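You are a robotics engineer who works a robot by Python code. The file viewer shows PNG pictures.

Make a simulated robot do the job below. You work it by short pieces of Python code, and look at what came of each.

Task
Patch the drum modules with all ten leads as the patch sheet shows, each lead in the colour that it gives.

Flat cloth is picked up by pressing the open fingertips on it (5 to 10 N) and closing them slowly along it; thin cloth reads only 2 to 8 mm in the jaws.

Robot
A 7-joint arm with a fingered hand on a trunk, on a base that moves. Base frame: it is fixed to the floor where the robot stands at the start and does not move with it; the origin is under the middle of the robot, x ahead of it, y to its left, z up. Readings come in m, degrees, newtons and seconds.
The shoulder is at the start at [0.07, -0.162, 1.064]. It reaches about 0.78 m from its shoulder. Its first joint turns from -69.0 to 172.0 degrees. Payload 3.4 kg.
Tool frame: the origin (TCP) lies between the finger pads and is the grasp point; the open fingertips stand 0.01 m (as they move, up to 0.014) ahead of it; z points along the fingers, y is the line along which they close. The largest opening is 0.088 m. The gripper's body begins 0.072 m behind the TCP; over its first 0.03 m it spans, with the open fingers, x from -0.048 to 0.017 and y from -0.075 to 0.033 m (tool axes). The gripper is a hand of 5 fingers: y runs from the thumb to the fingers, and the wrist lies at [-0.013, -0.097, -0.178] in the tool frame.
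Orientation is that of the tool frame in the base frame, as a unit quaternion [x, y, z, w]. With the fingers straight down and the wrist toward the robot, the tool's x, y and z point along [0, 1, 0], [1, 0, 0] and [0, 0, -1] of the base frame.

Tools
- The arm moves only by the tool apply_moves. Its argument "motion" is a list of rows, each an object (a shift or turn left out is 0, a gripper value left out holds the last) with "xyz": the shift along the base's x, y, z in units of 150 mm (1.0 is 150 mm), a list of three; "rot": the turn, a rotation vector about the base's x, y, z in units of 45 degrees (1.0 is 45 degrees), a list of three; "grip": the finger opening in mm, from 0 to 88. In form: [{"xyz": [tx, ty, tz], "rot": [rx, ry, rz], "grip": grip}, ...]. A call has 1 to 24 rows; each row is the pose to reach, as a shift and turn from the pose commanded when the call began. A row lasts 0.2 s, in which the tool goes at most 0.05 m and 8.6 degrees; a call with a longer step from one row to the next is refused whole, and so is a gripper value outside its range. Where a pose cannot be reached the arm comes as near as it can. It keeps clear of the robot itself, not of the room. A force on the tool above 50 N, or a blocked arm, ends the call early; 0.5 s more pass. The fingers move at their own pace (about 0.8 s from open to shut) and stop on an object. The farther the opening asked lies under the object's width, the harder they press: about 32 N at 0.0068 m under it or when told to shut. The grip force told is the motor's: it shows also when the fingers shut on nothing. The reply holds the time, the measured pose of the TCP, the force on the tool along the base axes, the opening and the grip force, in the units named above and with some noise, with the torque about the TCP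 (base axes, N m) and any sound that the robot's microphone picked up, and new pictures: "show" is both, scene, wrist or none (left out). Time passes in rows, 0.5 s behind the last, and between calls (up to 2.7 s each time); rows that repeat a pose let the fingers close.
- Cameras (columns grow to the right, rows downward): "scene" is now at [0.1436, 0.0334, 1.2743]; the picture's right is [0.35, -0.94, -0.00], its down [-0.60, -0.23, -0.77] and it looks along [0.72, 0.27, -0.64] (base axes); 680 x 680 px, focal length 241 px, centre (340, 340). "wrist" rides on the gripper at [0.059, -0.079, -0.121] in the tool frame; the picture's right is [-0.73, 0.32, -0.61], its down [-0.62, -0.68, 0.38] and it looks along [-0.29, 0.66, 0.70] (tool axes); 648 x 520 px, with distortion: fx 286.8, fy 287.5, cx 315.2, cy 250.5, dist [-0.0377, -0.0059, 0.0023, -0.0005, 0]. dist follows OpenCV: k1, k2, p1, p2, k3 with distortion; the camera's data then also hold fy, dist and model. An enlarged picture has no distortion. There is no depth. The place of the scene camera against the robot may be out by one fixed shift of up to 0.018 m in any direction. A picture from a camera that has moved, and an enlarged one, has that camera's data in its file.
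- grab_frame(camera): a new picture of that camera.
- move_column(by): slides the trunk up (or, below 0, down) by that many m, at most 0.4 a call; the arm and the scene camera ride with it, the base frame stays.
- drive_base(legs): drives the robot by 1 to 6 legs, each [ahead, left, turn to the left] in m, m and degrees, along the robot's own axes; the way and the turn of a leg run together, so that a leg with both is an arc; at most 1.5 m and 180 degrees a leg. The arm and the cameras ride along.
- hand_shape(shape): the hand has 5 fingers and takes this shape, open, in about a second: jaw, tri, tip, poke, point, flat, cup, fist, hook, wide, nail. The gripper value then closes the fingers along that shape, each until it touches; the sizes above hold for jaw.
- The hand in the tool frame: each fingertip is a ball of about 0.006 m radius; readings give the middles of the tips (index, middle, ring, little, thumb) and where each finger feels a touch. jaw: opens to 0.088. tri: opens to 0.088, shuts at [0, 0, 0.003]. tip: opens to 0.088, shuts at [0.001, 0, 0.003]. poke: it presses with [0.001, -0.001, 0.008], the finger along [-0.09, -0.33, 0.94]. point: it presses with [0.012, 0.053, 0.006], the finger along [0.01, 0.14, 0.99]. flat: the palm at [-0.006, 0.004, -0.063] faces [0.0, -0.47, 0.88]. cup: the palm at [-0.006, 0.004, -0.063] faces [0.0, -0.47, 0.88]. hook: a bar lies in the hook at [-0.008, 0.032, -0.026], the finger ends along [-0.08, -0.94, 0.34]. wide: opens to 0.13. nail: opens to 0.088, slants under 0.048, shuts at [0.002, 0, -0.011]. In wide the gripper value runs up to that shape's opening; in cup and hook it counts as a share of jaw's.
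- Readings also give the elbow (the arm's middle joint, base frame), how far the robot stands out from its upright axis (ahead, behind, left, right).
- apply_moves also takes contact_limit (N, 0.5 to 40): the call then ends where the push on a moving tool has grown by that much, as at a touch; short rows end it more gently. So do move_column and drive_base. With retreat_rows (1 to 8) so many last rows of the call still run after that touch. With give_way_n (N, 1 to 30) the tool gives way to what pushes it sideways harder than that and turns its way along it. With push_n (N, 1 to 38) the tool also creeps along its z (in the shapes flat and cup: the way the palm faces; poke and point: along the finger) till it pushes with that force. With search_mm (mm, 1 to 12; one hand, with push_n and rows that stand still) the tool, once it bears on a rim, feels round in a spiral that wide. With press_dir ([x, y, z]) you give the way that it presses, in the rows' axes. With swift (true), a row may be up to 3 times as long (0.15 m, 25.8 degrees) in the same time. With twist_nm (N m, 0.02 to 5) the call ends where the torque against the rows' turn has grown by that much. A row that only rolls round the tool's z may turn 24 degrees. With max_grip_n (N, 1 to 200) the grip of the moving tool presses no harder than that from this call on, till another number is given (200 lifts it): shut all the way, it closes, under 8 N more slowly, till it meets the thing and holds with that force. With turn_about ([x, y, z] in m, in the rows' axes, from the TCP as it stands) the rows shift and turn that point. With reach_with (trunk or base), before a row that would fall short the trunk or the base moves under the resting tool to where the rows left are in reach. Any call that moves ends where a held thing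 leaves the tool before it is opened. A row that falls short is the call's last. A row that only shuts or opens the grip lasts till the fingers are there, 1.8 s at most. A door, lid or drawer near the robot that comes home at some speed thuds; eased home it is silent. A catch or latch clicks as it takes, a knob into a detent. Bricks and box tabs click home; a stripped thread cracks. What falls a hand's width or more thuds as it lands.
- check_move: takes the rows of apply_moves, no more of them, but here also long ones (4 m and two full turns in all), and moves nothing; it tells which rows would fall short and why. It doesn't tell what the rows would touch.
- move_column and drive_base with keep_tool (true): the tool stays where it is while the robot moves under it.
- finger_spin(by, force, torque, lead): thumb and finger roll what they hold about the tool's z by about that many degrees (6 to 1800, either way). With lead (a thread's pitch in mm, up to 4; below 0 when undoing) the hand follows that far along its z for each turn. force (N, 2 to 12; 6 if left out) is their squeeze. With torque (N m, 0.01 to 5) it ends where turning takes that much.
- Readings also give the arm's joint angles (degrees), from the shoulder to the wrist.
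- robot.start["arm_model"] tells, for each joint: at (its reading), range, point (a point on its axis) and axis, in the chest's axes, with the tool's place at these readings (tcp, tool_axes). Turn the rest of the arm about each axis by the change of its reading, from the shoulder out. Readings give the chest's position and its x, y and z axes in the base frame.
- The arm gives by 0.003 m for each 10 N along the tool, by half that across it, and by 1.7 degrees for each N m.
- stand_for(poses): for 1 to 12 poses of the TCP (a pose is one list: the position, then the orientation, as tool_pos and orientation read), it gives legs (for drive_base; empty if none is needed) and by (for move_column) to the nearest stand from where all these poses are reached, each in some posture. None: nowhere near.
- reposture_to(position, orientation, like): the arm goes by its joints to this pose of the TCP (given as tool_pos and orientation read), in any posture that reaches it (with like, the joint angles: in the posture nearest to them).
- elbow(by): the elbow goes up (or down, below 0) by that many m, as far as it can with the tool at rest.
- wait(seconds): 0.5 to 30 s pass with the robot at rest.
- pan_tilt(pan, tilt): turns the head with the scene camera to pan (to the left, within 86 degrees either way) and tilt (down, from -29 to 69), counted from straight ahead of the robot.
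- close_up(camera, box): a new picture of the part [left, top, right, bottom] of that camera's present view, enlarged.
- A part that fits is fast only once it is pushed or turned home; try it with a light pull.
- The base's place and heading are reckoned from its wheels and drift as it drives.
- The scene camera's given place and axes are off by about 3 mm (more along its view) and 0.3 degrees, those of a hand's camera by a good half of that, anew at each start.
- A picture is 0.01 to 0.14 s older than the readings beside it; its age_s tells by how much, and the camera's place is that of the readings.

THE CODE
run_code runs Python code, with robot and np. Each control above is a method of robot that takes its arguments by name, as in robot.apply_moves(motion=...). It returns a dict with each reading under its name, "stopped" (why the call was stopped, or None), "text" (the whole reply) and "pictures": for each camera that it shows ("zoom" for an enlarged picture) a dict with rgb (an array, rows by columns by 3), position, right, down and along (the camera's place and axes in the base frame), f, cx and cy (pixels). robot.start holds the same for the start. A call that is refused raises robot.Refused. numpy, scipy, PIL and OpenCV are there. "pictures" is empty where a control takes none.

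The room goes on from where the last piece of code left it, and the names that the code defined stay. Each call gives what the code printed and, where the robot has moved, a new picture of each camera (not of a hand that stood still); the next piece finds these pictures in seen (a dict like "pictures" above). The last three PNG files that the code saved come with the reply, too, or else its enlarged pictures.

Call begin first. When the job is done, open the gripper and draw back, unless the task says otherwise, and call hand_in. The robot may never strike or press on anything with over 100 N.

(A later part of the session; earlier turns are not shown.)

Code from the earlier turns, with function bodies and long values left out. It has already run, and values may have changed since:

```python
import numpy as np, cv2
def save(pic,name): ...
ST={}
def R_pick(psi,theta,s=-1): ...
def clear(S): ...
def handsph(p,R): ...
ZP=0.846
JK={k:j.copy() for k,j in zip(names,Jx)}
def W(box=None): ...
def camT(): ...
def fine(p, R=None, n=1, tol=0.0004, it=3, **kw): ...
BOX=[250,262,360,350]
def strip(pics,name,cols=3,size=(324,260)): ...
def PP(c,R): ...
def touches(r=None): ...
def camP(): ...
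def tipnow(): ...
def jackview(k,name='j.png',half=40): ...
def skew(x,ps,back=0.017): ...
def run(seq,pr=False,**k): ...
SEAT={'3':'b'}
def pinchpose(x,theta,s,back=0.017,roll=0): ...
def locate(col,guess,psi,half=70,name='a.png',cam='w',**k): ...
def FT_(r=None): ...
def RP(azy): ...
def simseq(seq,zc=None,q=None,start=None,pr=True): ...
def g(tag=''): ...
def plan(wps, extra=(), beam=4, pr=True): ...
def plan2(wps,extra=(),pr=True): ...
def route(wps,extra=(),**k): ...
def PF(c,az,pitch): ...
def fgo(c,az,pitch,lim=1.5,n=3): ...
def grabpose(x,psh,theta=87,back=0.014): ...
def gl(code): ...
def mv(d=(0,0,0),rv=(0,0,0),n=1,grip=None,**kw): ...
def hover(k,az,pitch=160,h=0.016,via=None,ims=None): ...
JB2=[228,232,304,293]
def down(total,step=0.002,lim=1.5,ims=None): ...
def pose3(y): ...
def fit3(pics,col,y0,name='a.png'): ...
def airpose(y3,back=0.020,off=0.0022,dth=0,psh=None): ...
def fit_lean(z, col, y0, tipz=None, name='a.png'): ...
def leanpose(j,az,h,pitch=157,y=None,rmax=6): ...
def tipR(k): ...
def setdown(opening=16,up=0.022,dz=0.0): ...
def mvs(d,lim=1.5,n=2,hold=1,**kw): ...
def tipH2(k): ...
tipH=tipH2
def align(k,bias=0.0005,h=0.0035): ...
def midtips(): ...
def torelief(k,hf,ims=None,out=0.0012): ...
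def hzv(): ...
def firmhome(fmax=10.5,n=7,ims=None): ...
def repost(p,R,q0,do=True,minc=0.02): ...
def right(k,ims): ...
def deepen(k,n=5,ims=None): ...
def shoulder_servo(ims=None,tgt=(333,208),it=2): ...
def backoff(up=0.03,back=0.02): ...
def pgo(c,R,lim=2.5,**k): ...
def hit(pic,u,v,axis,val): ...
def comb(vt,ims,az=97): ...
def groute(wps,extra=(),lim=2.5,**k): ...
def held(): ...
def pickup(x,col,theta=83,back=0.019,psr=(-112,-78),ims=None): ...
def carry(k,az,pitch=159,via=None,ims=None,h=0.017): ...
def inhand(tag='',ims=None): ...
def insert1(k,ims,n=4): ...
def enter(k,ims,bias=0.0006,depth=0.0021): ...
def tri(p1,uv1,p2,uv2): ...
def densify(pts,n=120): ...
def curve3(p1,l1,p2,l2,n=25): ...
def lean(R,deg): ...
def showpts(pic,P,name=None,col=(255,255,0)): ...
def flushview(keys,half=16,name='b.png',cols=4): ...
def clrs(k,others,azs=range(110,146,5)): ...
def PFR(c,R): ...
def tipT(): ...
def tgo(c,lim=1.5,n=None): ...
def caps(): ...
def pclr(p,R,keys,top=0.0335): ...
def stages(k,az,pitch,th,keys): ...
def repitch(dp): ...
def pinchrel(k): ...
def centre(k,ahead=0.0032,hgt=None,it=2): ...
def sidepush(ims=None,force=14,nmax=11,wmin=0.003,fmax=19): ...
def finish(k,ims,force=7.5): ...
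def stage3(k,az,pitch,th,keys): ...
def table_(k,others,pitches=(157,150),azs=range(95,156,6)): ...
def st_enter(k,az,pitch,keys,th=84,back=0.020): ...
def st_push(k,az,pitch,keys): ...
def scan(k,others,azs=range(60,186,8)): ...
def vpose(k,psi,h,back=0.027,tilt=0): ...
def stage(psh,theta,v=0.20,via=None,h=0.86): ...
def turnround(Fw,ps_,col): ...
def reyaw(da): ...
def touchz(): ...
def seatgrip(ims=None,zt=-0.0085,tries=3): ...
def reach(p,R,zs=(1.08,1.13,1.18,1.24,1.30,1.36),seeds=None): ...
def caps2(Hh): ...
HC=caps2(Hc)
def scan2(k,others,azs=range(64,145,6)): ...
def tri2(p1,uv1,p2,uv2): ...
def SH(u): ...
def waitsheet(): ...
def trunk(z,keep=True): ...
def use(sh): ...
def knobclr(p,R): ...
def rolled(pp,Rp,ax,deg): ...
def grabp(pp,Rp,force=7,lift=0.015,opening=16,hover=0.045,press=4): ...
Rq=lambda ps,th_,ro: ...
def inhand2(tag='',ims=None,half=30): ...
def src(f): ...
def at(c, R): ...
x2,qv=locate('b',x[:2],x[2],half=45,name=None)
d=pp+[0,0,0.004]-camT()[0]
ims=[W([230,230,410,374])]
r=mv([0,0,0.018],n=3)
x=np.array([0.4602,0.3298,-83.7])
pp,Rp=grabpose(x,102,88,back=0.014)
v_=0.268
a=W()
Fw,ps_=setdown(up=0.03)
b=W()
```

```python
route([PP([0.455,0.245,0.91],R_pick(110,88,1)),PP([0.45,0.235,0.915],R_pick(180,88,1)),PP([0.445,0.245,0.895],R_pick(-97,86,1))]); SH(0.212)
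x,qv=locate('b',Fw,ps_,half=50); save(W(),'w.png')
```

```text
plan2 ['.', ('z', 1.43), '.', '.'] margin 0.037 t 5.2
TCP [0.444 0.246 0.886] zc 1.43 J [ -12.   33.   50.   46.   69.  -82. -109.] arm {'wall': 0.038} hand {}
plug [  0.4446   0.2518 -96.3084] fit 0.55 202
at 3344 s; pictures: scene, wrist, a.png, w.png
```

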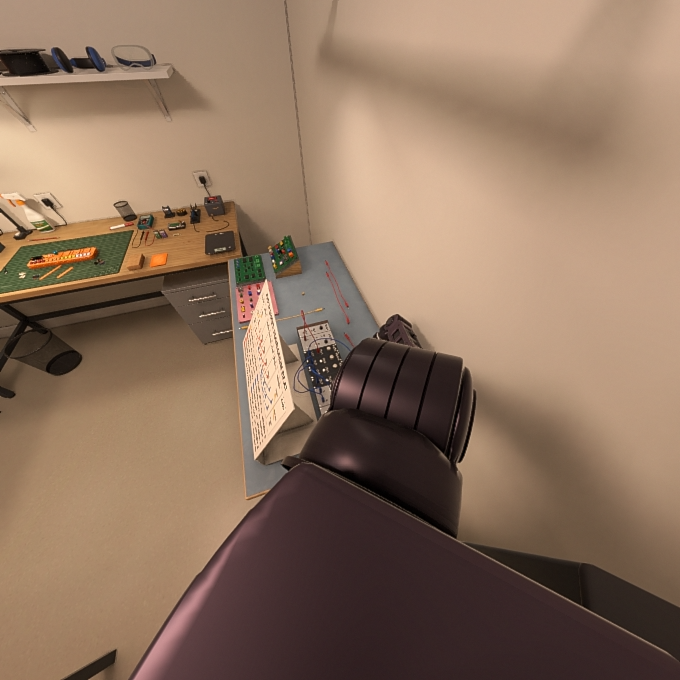

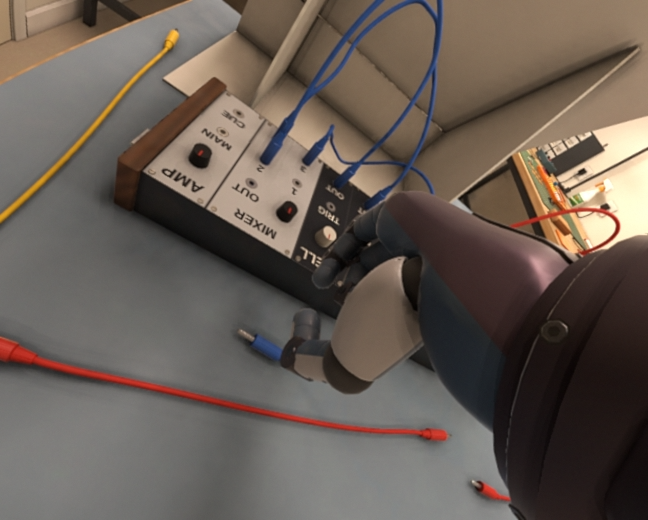

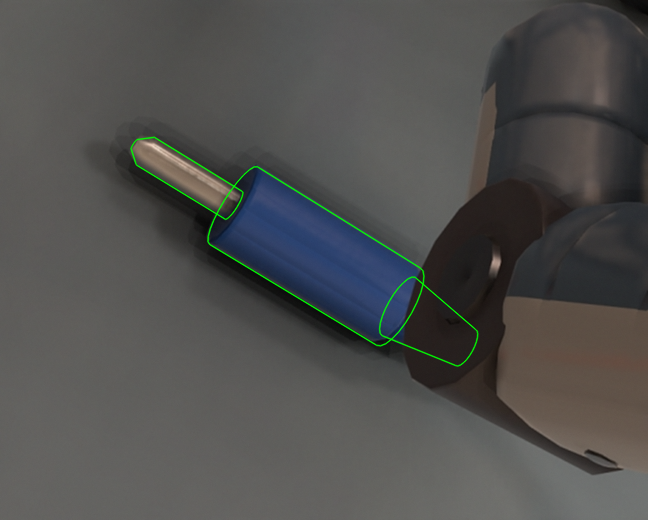

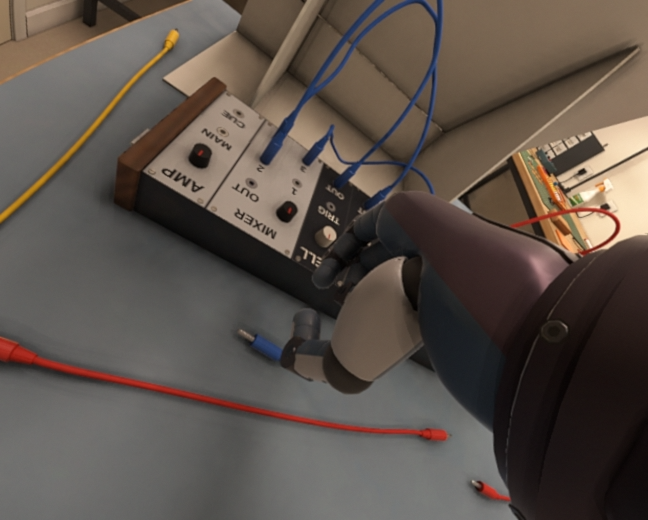

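```python
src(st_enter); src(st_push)
keys=list(SEAT)
for k in ('1','HT','BT'):
  for back in (0.018,0.021):
    for pitch in (145,151,157):
        row=[]
        for az in (126,129,132):
            y=np.array([-(pitch-90),0,back,-0.002,-0.001]); o=[]
            for h in (-0.003,-0.007):
                p,R=leanpose(JK[k],az,h,pitch,y=y); c=pclr(p,R,keys); m=min(c,key=c.get); o.append(f'{m}={c[m]*1000:.0f}')
            row.append(f'{az}: '+' '.join(o)+f' kn{knobclr(p,R)*1000:.0f}')
        print(k,back,pitch,' | '.join(row))
```

```text
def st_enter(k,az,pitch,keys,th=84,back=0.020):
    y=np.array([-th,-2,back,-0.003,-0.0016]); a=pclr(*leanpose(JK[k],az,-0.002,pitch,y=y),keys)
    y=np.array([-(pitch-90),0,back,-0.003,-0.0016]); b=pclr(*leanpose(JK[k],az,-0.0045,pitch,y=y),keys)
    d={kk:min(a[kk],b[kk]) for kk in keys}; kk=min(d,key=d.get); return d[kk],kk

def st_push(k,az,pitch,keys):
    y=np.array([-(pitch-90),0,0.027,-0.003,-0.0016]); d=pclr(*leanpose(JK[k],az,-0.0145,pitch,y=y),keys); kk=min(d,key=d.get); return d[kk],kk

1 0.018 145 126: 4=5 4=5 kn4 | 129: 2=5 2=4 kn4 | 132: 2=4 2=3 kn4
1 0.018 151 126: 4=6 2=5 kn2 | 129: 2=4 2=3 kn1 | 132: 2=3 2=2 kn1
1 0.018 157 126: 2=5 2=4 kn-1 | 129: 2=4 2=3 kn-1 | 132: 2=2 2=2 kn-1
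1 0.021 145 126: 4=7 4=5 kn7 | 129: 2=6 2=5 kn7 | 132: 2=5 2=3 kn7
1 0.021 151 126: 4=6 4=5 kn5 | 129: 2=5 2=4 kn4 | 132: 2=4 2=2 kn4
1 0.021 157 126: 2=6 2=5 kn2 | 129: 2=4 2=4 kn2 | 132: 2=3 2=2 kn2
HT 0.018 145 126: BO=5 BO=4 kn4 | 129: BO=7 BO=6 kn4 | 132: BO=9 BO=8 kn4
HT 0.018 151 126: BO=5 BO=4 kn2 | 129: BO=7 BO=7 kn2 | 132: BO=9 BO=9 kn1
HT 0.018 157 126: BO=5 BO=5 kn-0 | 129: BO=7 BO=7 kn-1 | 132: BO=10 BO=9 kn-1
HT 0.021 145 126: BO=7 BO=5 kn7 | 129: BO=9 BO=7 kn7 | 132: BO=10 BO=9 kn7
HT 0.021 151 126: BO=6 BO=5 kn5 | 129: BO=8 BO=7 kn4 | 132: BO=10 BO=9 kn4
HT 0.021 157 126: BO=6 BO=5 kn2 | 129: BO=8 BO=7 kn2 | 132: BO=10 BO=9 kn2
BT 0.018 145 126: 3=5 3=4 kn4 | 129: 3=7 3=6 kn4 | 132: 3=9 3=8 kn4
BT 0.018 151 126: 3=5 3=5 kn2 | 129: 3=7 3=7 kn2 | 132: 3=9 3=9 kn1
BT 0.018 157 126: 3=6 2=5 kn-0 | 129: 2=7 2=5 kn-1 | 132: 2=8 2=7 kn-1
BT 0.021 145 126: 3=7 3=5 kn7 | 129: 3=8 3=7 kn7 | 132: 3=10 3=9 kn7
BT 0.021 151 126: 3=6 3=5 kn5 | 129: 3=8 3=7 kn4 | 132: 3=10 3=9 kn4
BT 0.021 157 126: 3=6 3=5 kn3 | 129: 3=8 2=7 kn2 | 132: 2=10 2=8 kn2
at 3344 s; pictures: none, as the robot has not moved
```

```python
ims=[]; pickup(x,'b',back=0.020,ims=ims); ims.append(W()); strip(ims,'a.png',cols=2,size=(486,390)); g('')
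```

```text
pick clr 0.003 0.023
Traceback (most recent call last):
  File "code478", line 1, in <module>
    ims=[]; pickup(x,'b',back=0.020,ims=ims); ims.append(W()); strip(ims,'a.png',cols=2,size=(486,390)); g('')
            ~~~~~~^^^^^^^^^^^^^^^^^^^^^^^^^^
  File "code326", line 6, in pickup
    route([(pp+[0,0,0.028],Rp)],extra=[(pp-[0,0,0.004],Rp)])
    ~~~~~^^^^^^^^^^^^^^^^^^^^^^^^^^^^^^^^^^^^^^^^^^^^^^^^^^^
  File "code227", line 27, in route
    if seq is None: raise RuntimeError('no plan')
                    ^^^^^^^^^^^^^^^^^^^^^^^^^^^^^
RuntimeError: no plan
at 3344 s; pictures: none, as the robot has not moved
```

```python
xs=skew(x,-98,0.02); pp,Rp=pinchpose(xs,83,1,back=0.02); print(reach(pp,Rp,zs=(1.22,1.26,1.29,1.32,1.36)))
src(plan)
for z in (1.36,1.32,1.29):
    print(z,simseq([('z',z),(pp+[0,0,0.028],Rp),(pp-[0,0,0.004],Rp)],pr=True))
```

```text
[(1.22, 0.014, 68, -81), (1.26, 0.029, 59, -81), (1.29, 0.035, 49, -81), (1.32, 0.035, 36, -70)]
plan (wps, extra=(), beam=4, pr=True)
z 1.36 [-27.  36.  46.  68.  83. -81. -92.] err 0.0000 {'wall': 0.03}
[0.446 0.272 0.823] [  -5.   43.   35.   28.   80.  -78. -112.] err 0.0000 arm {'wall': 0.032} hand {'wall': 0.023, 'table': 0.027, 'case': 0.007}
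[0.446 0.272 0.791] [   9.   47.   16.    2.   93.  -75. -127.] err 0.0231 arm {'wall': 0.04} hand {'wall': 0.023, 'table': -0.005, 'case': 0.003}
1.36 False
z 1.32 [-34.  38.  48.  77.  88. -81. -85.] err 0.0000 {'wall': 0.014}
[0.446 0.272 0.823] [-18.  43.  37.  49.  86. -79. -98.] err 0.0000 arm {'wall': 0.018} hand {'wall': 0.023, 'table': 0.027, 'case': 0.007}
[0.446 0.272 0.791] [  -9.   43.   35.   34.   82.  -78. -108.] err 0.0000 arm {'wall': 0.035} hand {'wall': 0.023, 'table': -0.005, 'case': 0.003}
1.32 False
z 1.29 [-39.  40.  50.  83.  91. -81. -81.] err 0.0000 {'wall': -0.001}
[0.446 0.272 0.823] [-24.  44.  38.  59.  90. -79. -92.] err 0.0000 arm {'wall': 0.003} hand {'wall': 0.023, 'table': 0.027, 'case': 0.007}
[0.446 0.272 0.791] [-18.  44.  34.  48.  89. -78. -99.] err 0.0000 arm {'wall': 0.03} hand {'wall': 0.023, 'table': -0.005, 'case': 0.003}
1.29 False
at 3344 s; pictures: none, as the robot has not moved
```

```python
s=[('z',1.36),(pp+[0,0,0.028],Rp),('z',1.32)]
print(simseq(s+[(pp-[0,0,0.004],Rp)],pr=True))
run(s)
x,qv=locate('b',x[:2],x[2],half=45,name=None)
ims=[]; pickup(x,'b',back=0.020,ims=ims); ims.append(W()); strip(ims,'a.png',cols=2,size=(486,390)); g('')
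```

```text
z 1.36 [-27.  36.  46.  68.  83. -81. -92.] err 0.0000 {'wall': 0.03}
[0.446 0.272 0.823] [  -5.   43.   35.   28.   80.  -78. -112.] err 0.0000 arm {'wall': 0.032} hand {'wall': 0.023, 'table': 0.027, 'case': 0.007}
z 1.32 [-17.  42.  39.  49.  83. -81. -99.] err 0.0000 {'wall': 0.035}
[0.446 0.272 0.791] [  -8.   43.   35.   34.   81.  -79. -108.] err 0.0000 arm {'wall': 0.035} hand {'wall': 0.023, 'table': -0.005, 'case': 0.003}
True
TCP [0.444 0.272 0.822] zc 1.32 J [-18.  42.  37.  51.  85. -79. -97.] arm {'wall': 0.036} hand {'case': 0.005}
plug [  0.443    0.2529 -97.4749] fit 0.45 187
pick clr 0.002 0.024
plan2 ['.'] margin 0.036 t 2.3
TCP [0.446 0.274 0.824] zc 1.32 J [-18.  42.  37.  50.  85. -80. -98.] arm {'wall': 0.036} hand {'case': 0.007}
TCP [0.445 0.272 0.82 ] zc 1.32 J [-18.  43.  35.  49.  88. -79. -99.] arm {'wall': 0.035} hand {'case': 0.004}
down: err mm [ 2.1 -0.4 -1. ] F [0.1, -0.5, 4.3]
lift w 5.6 N 5.9 Fz 0.9 tips [  3.6   7.4 -11.4] [  1.9 -10.9 -11.8] t [  2.5   3.  -10.4] [  2.1  -6.  -10.2]
in hand [-80.2  -1.4  20.7  -1.8  -0.8] off [-0.4  0.4  2.5] 165
plan2 ['.', '.'] margin 0.031 t 4.2
TCP [0.421 0.288 0.874] zc 1.32 J [ -22.   24.   57.   85.   69.  -78. -100.] arm {} hand {}
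a hand [-85.7  -5.   21.3  -0.2  -2.3] q 244 grip 0.0056 6.6
 w 5.6 N 6.6 Fz -0.4 tips [  3.6   7.4 -11.4] [  1.9 -10.9 -11.8] t [ 3.7  3.6 -9.6] [  1.7  -5.7 -11. ]
at 3375 s; pictures: scene, wrist, pick.png, a.png
```

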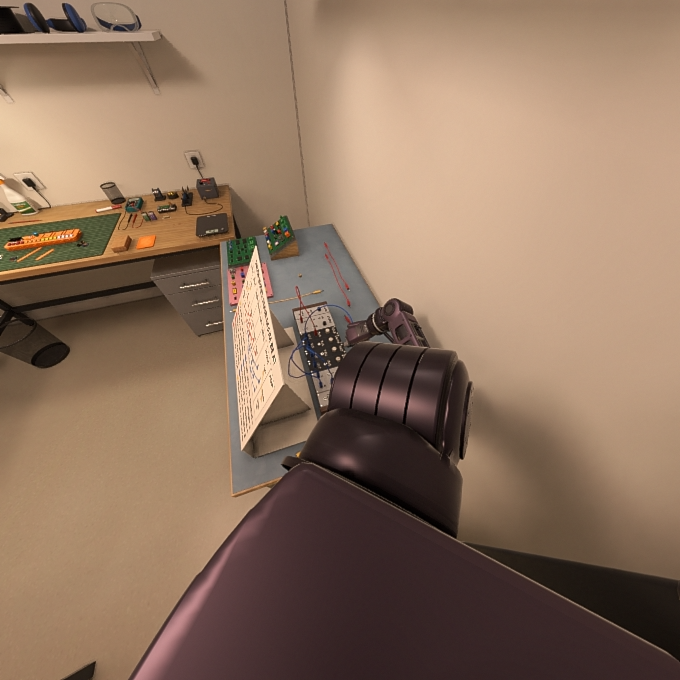

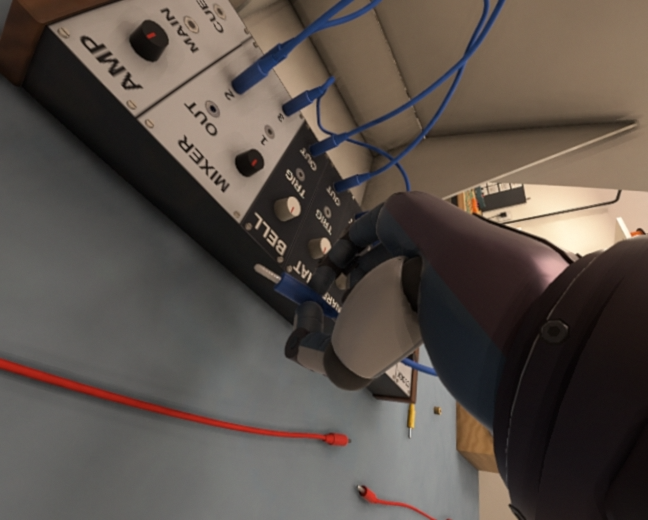

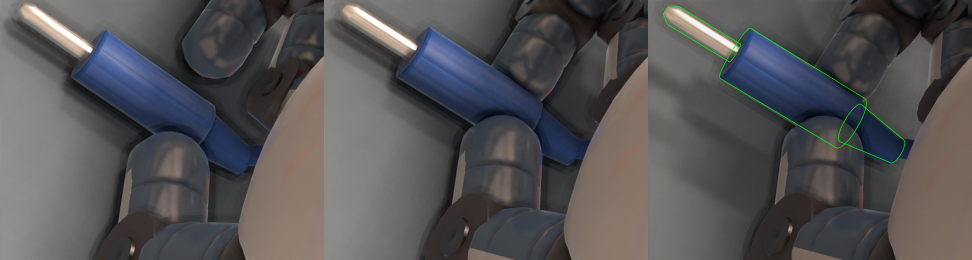

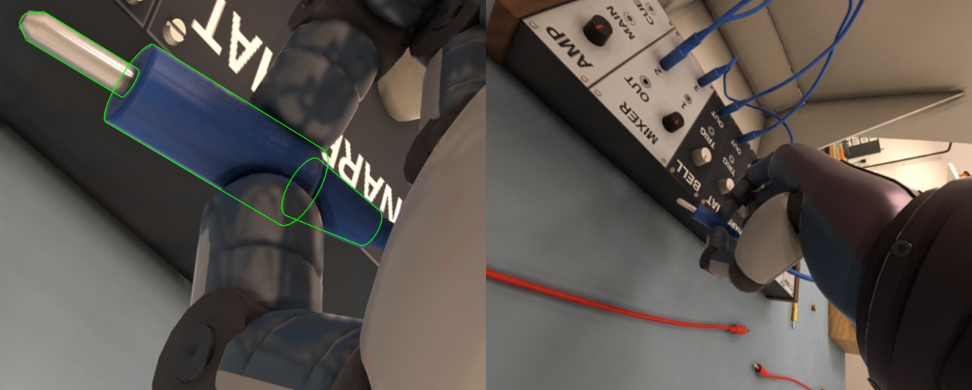

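```python
k='1'; ims=[]; az=128
via=[PP([0.375,0.215,0.915],R_pick(az-186,148,1))]
route(via,step=0.02,astep=5); held(); inhand('b',ims); ST.pop('reg',None); print(FT_().round(1))
for h in (0.014,0.003,-0.003):
    p,R=leanpose(JK[k],az,h,158); print(h,{kk:round(v*1000) for kk,v in pclr(p,R,['2','3','4','BO']).items()},round(knobclr(p,R)*1000))
p,R=leanpose(JK[k],az,0.016,158); seq=plan2([(p,R)],extra=[leanpose(JK[k],az,-0.014,158)]); ims.append(W()); strip(ims,'a.png',cols=2,size=(486,390))
```

```text
plan2 ['.'] margin 0.054 t 1.3
TCP [0.369 0.224 0.912] zc 1.32 J [ -32.   13.   58.   93.   99.  -79. -160.] arm {} hand {}
b hand [-83.4  -2.1  20.9  -1.8  -1.7] q 199 grip 0.0056 5.7
[ 0.2 -0.8 -0.2]
0.014 {'2': 18, '3': 15, '4': 14, 'BO': 36} 22
0.003 {'2': 9, '3': 9, '4': 5, 'BO': 34} 11
-0.003 {'2': 5, '3': 8, '4': 2, 'BO': 34} 6
plan2 [('z', 1.25), '.'] margin 0.061 t 0.5
at 3384 s; pictures: scene, wrist, a.png
```

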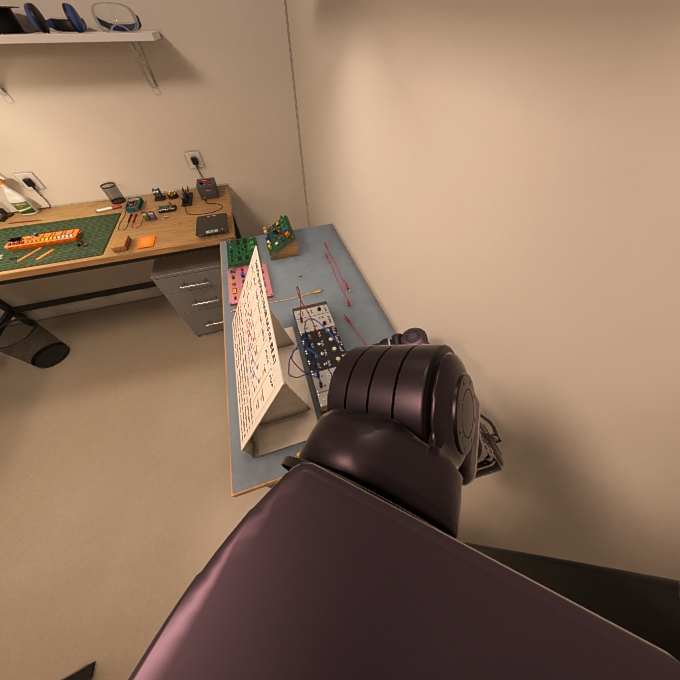

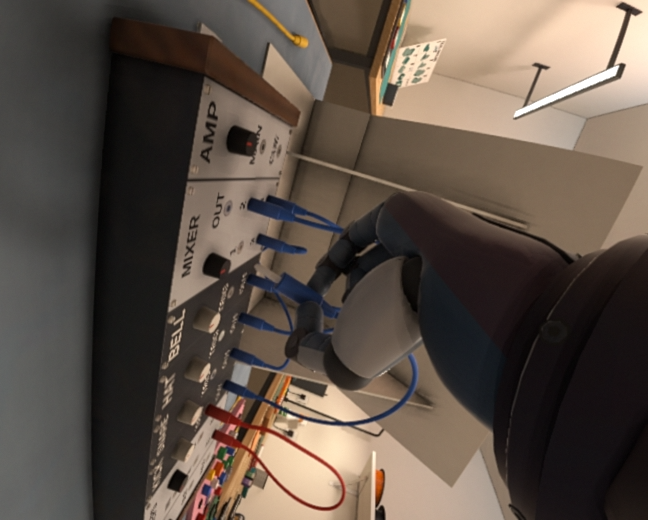

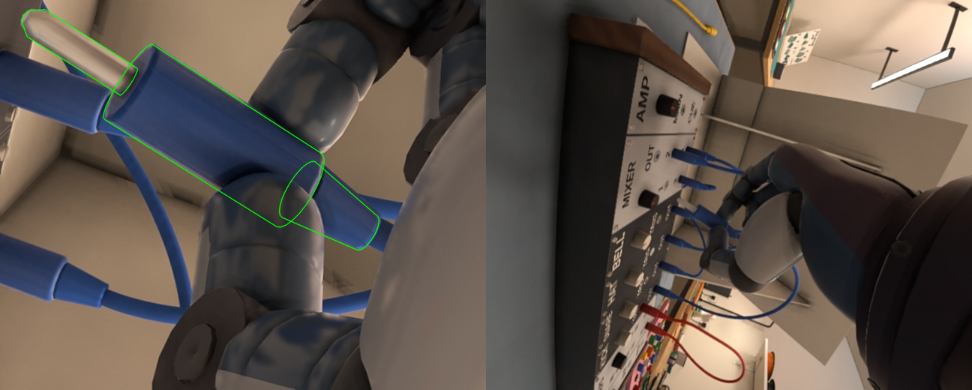

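```python
def near(p,R,key,n=3,top=0.0335):
    S=np.c_[R.apply(HC[:,:3])+p,HC[:,3]]; c=np.array(JK[key]); zz=np.clip(S[:,2],ZP,ZP+top); d=np.sqrt(((S[:,:2]-c)**2).sum(1)+(S[:,2]-zz)**2)-S[:,3]-0.003
    return ' '.join(f'[{d[i]*1000:.0f}: du{(S[i,0]-c[0])*1000:.0f} dv{(S[i,1]-c[1])*1000:.0f} h{(S[i,2]-ZP-top)*1000:.0f} r{S[i,3]*1000:.0f}]' for i in np.argsort(d)[:n])
for az in (126,130,134):
    p,R=leanpose(JK[k],az,-0.002,158); print('enter',az,'2',near(p,R,'2'),'\n      4',near(p,R,'4',2))
    p,R=leanpose(JK[k],az,-0.007,158,y=np.array([-68,-2,0.021,-0.002,-0.0016])); print(' deep',az,'2',near(p,R,'2'),'\n      4',near(p,R,'4',2),round(knobclr(p,R)*1000))
    p,R=leanpose(JK[k],az,-0.0145,138,y=np.array([-48,-2,0.027,-0.002,-0.001])); print(' home',az,'2',near(p,R,'2'),'\n      4',near(p,R,'4',2),round(knobclr(p,R)*1000))
```

```text
enter 126 2 [6: du-10 dv-10 h11 r9] [6: du-13 dv-7 h10 r9] [7: du-7 dv-13 h12 r9] 
      4 [1: du11 dv0 h7 r9] [1: du11 dv0 h7 r9]
 deep 126 2 [5: du-11 dv-13 h5 r9] [6: du-14 dv-10 h4 r9] [6: du-17 dv-1 h1 r8] 
      4 [6: du17 dv-1 h1 r8] [6: du17 dv-4 h2 r9] 1
 home 126 2 [8: du-18 dv2 h5 r8] [8: du-18 dv5 h3 r8] [8: du-18 dv-1 h7 r9] 
      4 [5: du15 dv-1 h7 r9] [5: du16 dv2 h5 r8] 6
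enter 130 2 [5: du-10 dv-8 h10 r9] [5: du-7 dv-11 h11 r9] [6: du-14 dv-6 h9 r9] 
      4 [3: du13 dv2 h7 r9] [4: du14 dv-1 h7 r9]
 deep 130 2 [3: du-14 dv-2 h1 r8] [4: du-15 dv1 h0 r8] [4: du-14 dv-5 h2 r9] 
      4 [8: du19 dv-2 h1 r8] [8: du19 dv1 h0 r8] 1
 home 130 2 [5: du-16 dv1 h5 r8] [5: du-16 dv3 h3 r8] [6: du-16 dv-2 h7 r9] 
      4 [7: du18 dv1 h5 r8] [8: du18 dv-2 h7 r9] 7
enter 134 2 [4: du-7 dv-9 h10 r9] [4: du-11 dv-7 h9 r9] [4: du-4 dv-11 h11 r9] 
      4 [5: du16 dv1 h7 r9] [5: du15 dv4 h6 r8]
 deep 134 2 [1: du-12 dv-3 h1 r8] [1: du-12 dv0 h0 r8] [2: du-11 dv-6 h2 r9] 
      4 [11: du22 dv0 h0 r8] [11: du21 dv3 h-1 r8] 1
 home 134 2 [3: du-13 dv-0 h5 r8] [3: du-14 dv2 h3 r8] [4: du-13 dv-3 h7 r9] 
      4 [10: du20 dv-0 h5 r8] [10: du20 dv3 h3 r8] 7
at 3384 s; pictures: none, as the robot has not moved
```

```python
k='HT'; ims=[]
o=carry(k,130,158,via=[PP([0.372,0.280,0.915],R_pick(130-186,148,1))],ims=ims); z=jackview(k); ims.append(W()); strip(ims,'a.png',cols=3); print(FT_().round(1))
```

```text
plan2 ['.'] margin 0.051 t 0.3
TCP [0.366 0.291 0.91 ] zc 1.32 J [ -26.   26.   52.   78.  102.  -78. -163.] arm {'wall': 0.049} hand {}
b hand [-81.   -1.5  20.6  -2.7  -1.1] q 199 grip 0.0056 6.4
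clr {'HO': 0.0109, 'BO': 0.0023} 0.02
plan2 [('z', 1.25), '.'] margin 0.04 t 0.4
TCP [0.303 0.318 0.896] zc 1.25 J [ -18.   26.   51.   84.  104.  -81. -160.] arm {} hand {}
hover hand [-80.5  -3.   20.9  -1.5  -1.4] q 179 grip 0.0056 5.8
tip [-0.2  0.6 17.2] depth 0.3 side -0.5 n 5 reg [ 1.2  0.  -1. ] axis [ 9.  -8.9] camz 37
tip [-0.2  0.6 17.2] depth 0.4 side -0.5 n 5 reg [ 1.2 -0.  -1. ] axis [ 9.  -8.9] camz 37
 hand [-74.5   1.1  21.2  -1.9  -1.4] q 180 grip 0.0056 5.9
tip [-4.7  1.6  6.3] depth 5.0 side -0.1 n 3 reg [ 1.8 -0.4 -0. ] axis [ 1.9 -7.1] camz 27
 hand [-74.8   1.   21.2  -2.   -1.4] q 191 grip 0.0056 5.5
tip [-0.8  0.3  4.5] depth 0.9 side -0.1 n 3 reg [0.5 0.1 0.3] axis [ 2.2 -7.3] camz 25
 w 5.6 N 5.5 Fz -0.2 tips [  3.6   7.4 -11.4] [  1.9 -10.9 -11.8] t [ 2.8  2.8 -9.7] [  2.   -5.7 -11.2]
[-0.7 -0.1 -0.2]
at 3400 s; pictures: scene, wrist, j.png, a.png
```

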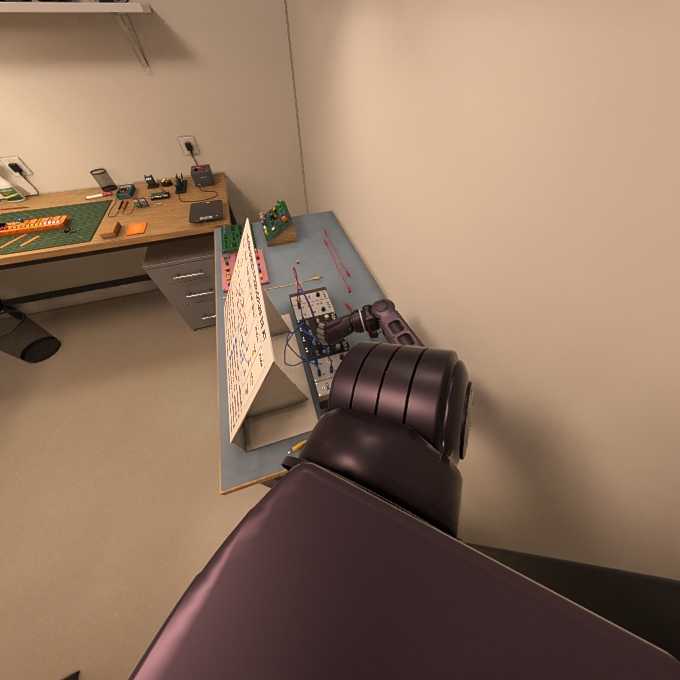

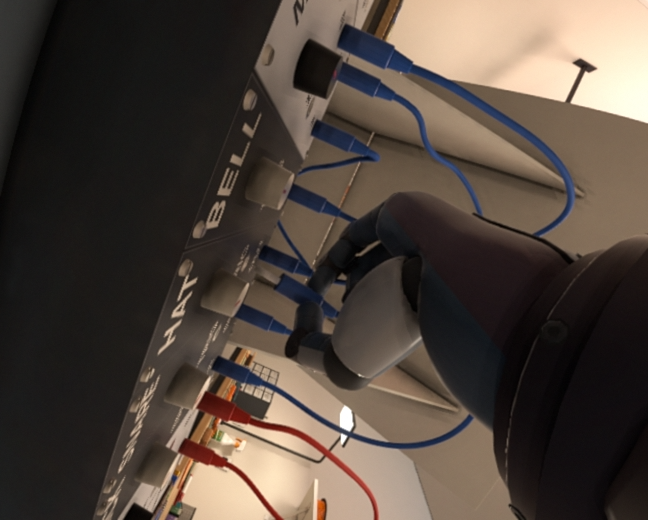

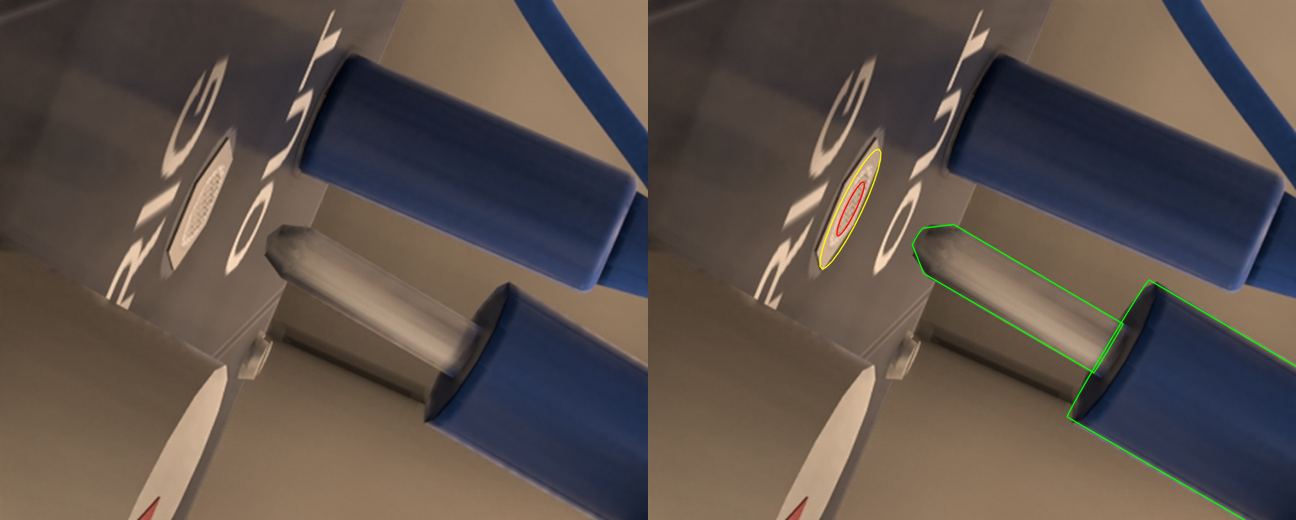

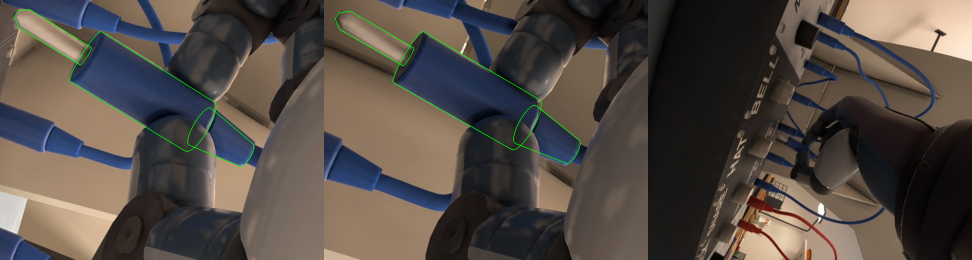

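```python
ims=[]; inhand2('',ims); e=enter(k,ims,bias=0.0002); g(''); strip(ims,'a.png',cols=2,size=(486,390))
```

```text
hand [-74.6   1.   21.2  -1.9  -1.4] q 191 grip 0.0056 5.5
   refined [-74.9   0.8  21.2  -2.   -1.2] 311
tip [-0.7  0.3  4.5] depth 0.7 side -0.1 n 3 reg [ 0.6 -0.   0.3] axis [ 2.4 -7.2] camz 25
tip [-0.1 -0.4  4.8] depth -0.0 side 0.4 n 3 reg [ 1.5 -0.1  0. ] axis [ 2.5 -7.1] camz 25
1.4 [-0.5, 0.2, 0.2] None 0.0056 | 2.8 [-0.4, -0.1, 1.1] None 0.0056 | 4.1 [0.2, -0.3, 0.5] None 0.0056 | 5.5 [-0.6, -0.3, 0.1] None 0.0056 | 6.9 [-0.1, -0.3, 2.7] STOP 0.0056 | 
 hand [-81.7  -3.8  20.2  -1.7  -1.3] q 199 grip 0.0056 5.7
fit doubtful, keep y0
tip [ 1.2 -1.7 -0.9]
 w 5.6 N 5.7 Fz 2.7 tips [  3.6   7.4 -11.4] [  1.5 -10.5 -12.3] t [  3.1   3.8 -10.1] [  1.5  -5.8 -11. ]
at 3405 s; pictures: scene, wrist, a.png
```

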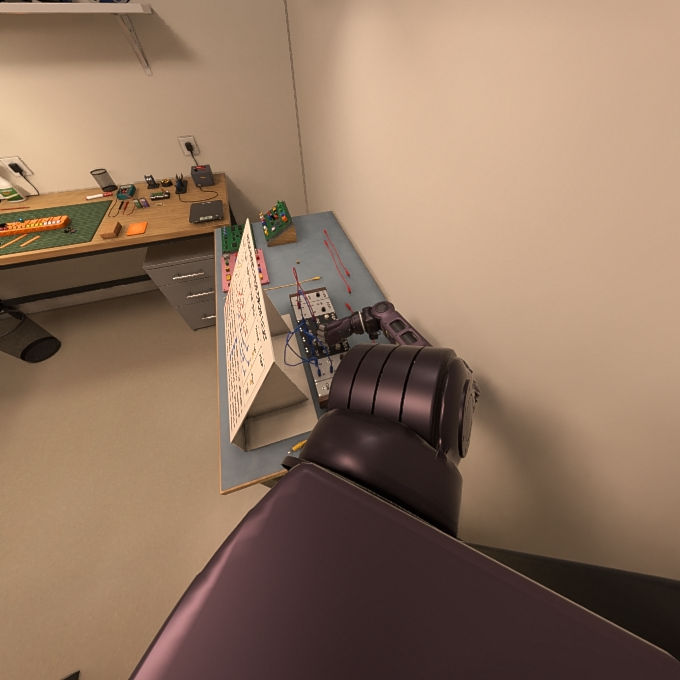

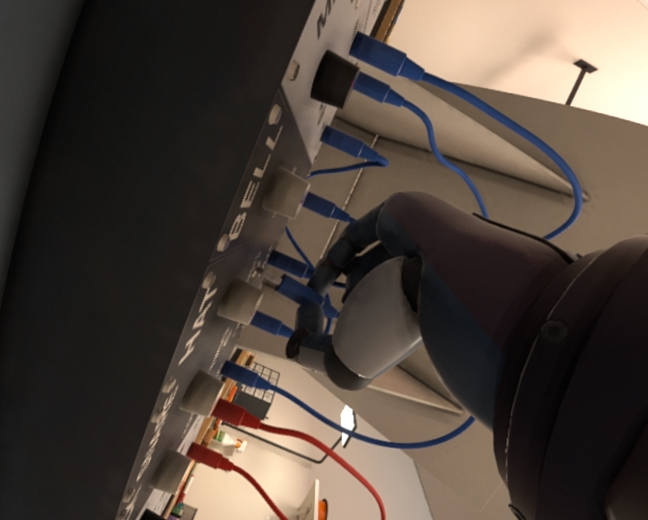

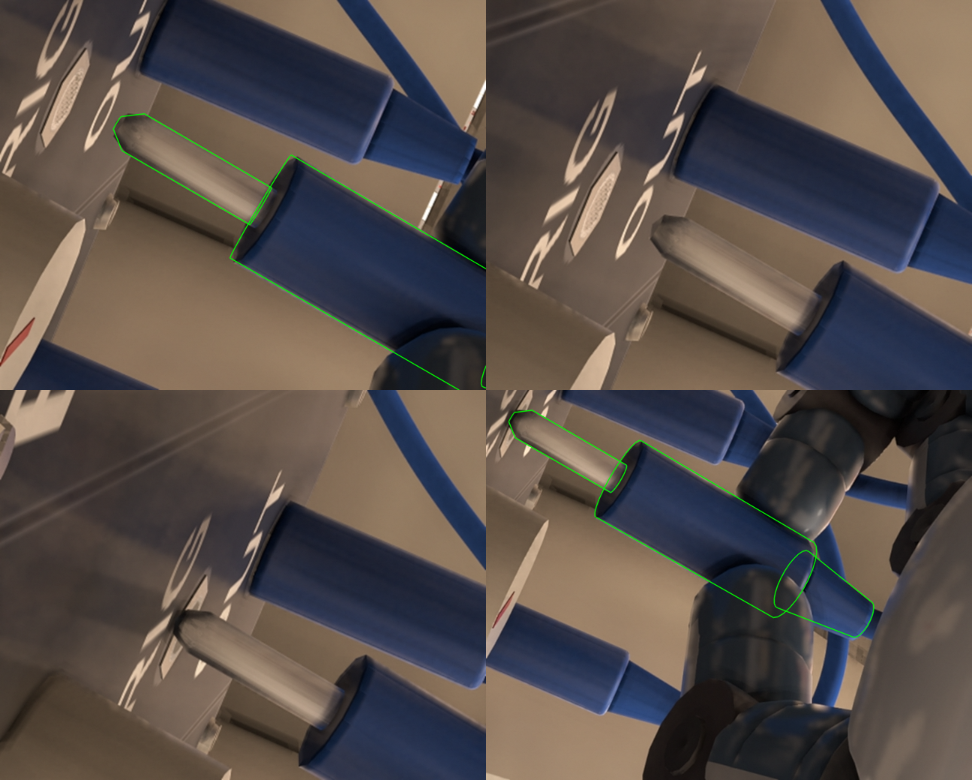

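```python
ST['y']=np.array([-81.2,-3.5,0.0203,-0.0017,-0.0013]); print((tipR(k)*1000).round(1))
r=mv([0,0,0.004],n=2); ims=[]; inhand2('',ims); e,dv,side,ax=tipH(k); z=jackview(k)
```

```text
[ 5.8 -3.   0.5]
 hand [-79.9  -3.3  20.7  -2.   -1.2] q 190 grip 0.0058 6.1
   refined [-79.9  -3.4  20.6  -2.1  -1. ] 321
tip [ 3.2 -1.2  5. ] depth -3.4 side 0.2 n 1 reg [ 1.5 -0.1  0. ] axis [ 8.7 -8.1] camz 24
at 3406 s; pictures: scene, wrist, j.png
```

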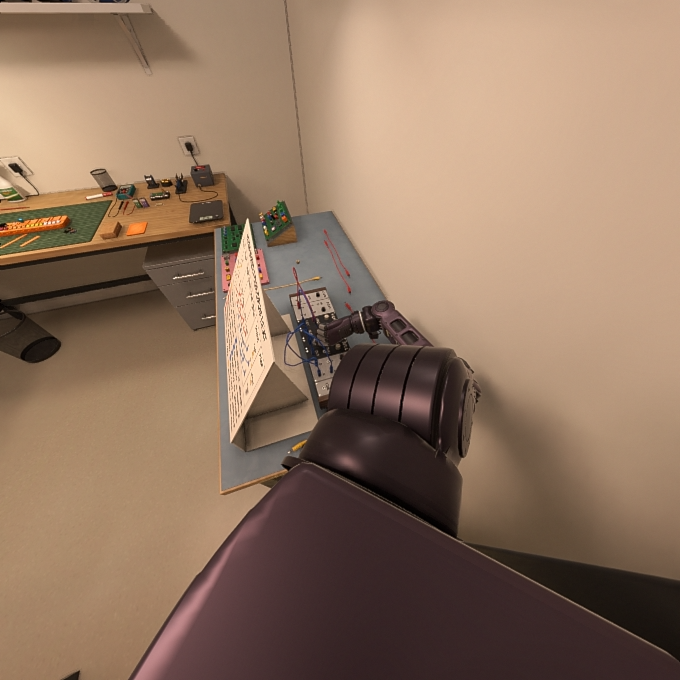

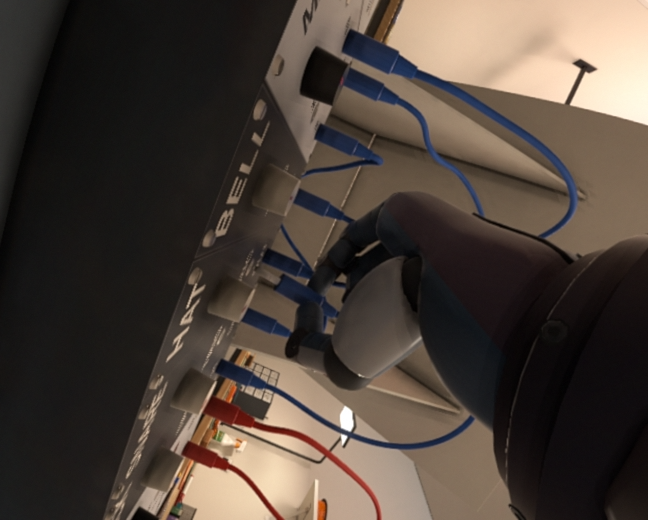

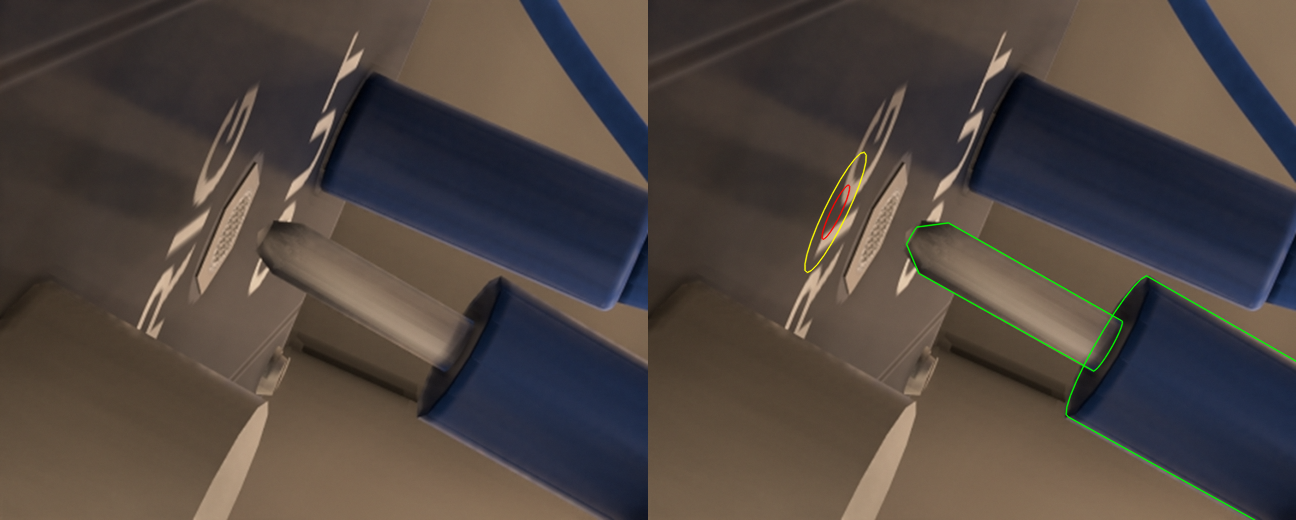

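```python
ims=[]; r=mvs(dv*0.0035+[0,0,0.001]); ims.append(W(JB2))
r,d=down(0.006,step=0.0012,lim=1.2,ims=ims); strip(ims,'a.png',cols=3,size=(432,347)); g('')
```

```text
1.2 [1.0, 0.5, 0.8] None 0.0058 | 2.4 [0.5, 0.1, -0.4] None 0.0058 | 3.6 [-0.3, -0.1, 0.4] None 0.0058 | 4.8 [-1.0, 0.7, -0.3] None 0.0058 | 6.0 [-0.2, 0.3, 0.6] None 0.0058 | 
 w 5.8 N 5.9 Fz 0.6 tips [  3.6   7.4 -11.4] [  1.9  -9.8 -12.5] t [  3.1   3.3 -10.9] [  2.2  -6.2 -11.4]
at 3410 s; pictures: scene, wrist, a.png
```

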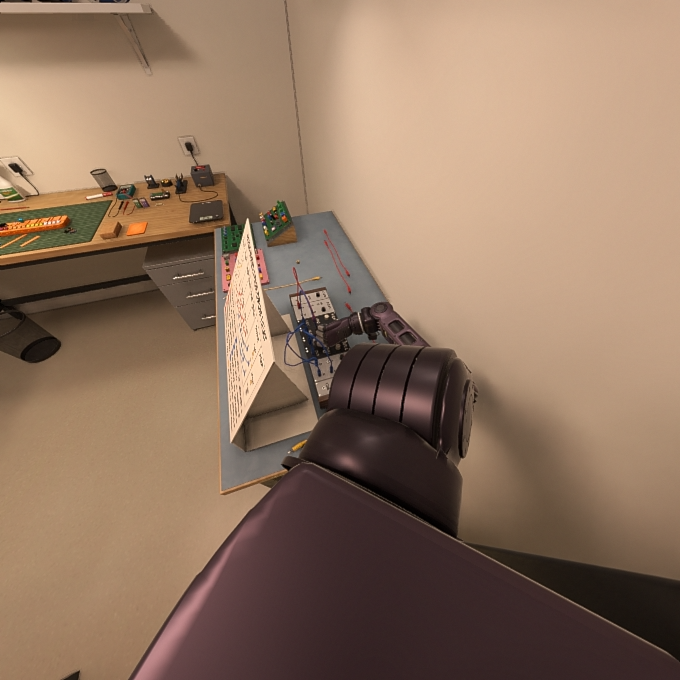

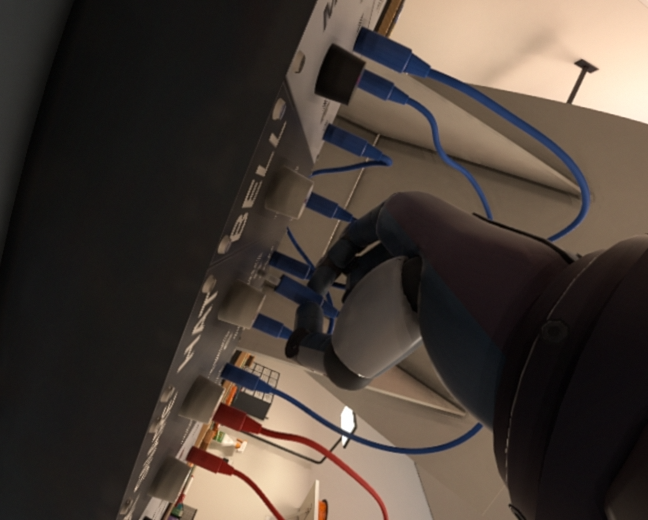

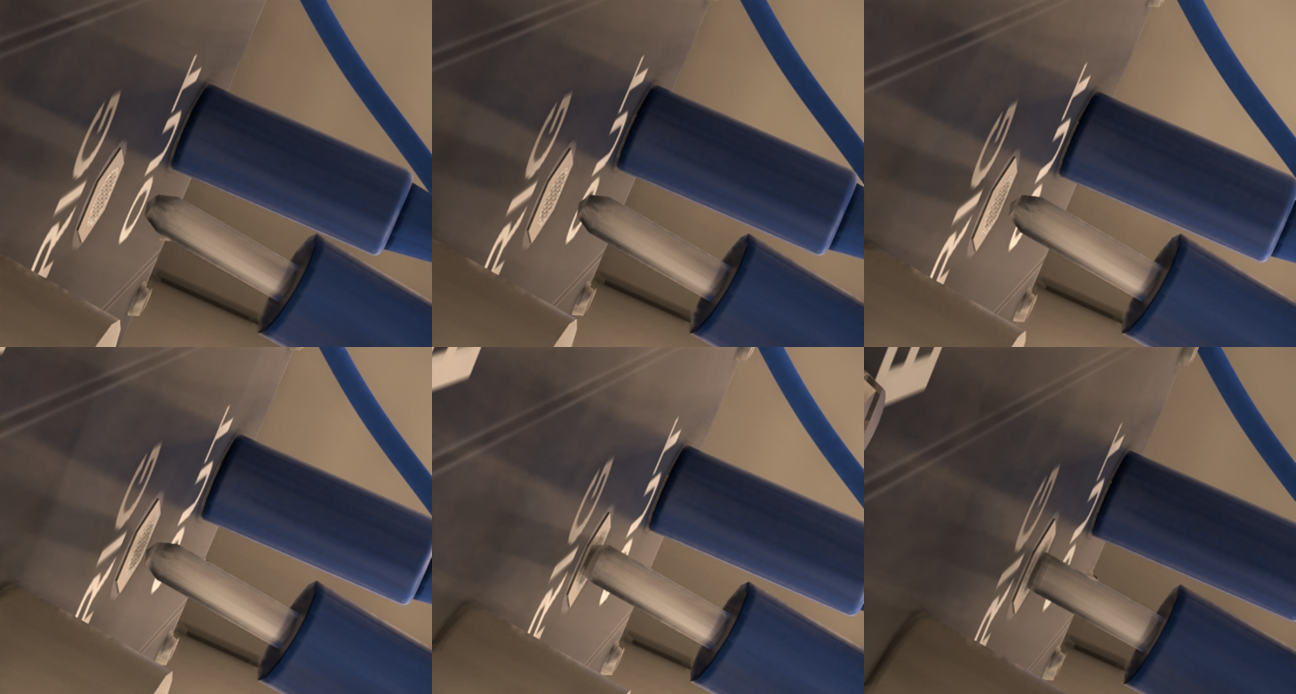

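```python
ims=[]; tp,aw=tipnow(); print(np.degrees(aw[:2]).round(1),(tipR(k)*1000).round(1))
r=mv([0,0,-0.0006],n=2)
right(k,ims); held(); tp,aw=tipnow(); print(np.degrees(aw[:2]).round(1)); ims.append(W(BOX)); strip(ims,'a.png',cols=3,size=(432,347))
```

```text
[ 8.8 -8.1] [-0.5 -1.1 -1.8]
draw [ 5.7 -5.2  0. ]
[-0.5 -0.1  0.9] 0.0058 | [ 1.2  0.5 -0.4] 0.0056 | [-0.5  0.6 -0.2] 0.0056 | [-0.9 -0.4  1.3] 0.0056 |  hand [-69.8  -3.2  20.5  -2.3  -1.4] q 177 grip 0.0056 6.2
[ 2.9 -0.6 -1.5] [ 2.2 -0.5]
 w 5.6 N 6.2 Fz 1.3 tips [  3.6   7.4 -11.4] [  1.9  -9.8 -12.5] t [ 2.4  3.5 -9.1] [ 2.  -5.7 -9.6]
[ 2.2 -0.5]
at 3414 s; pictures: scene, wrist, a.png
```

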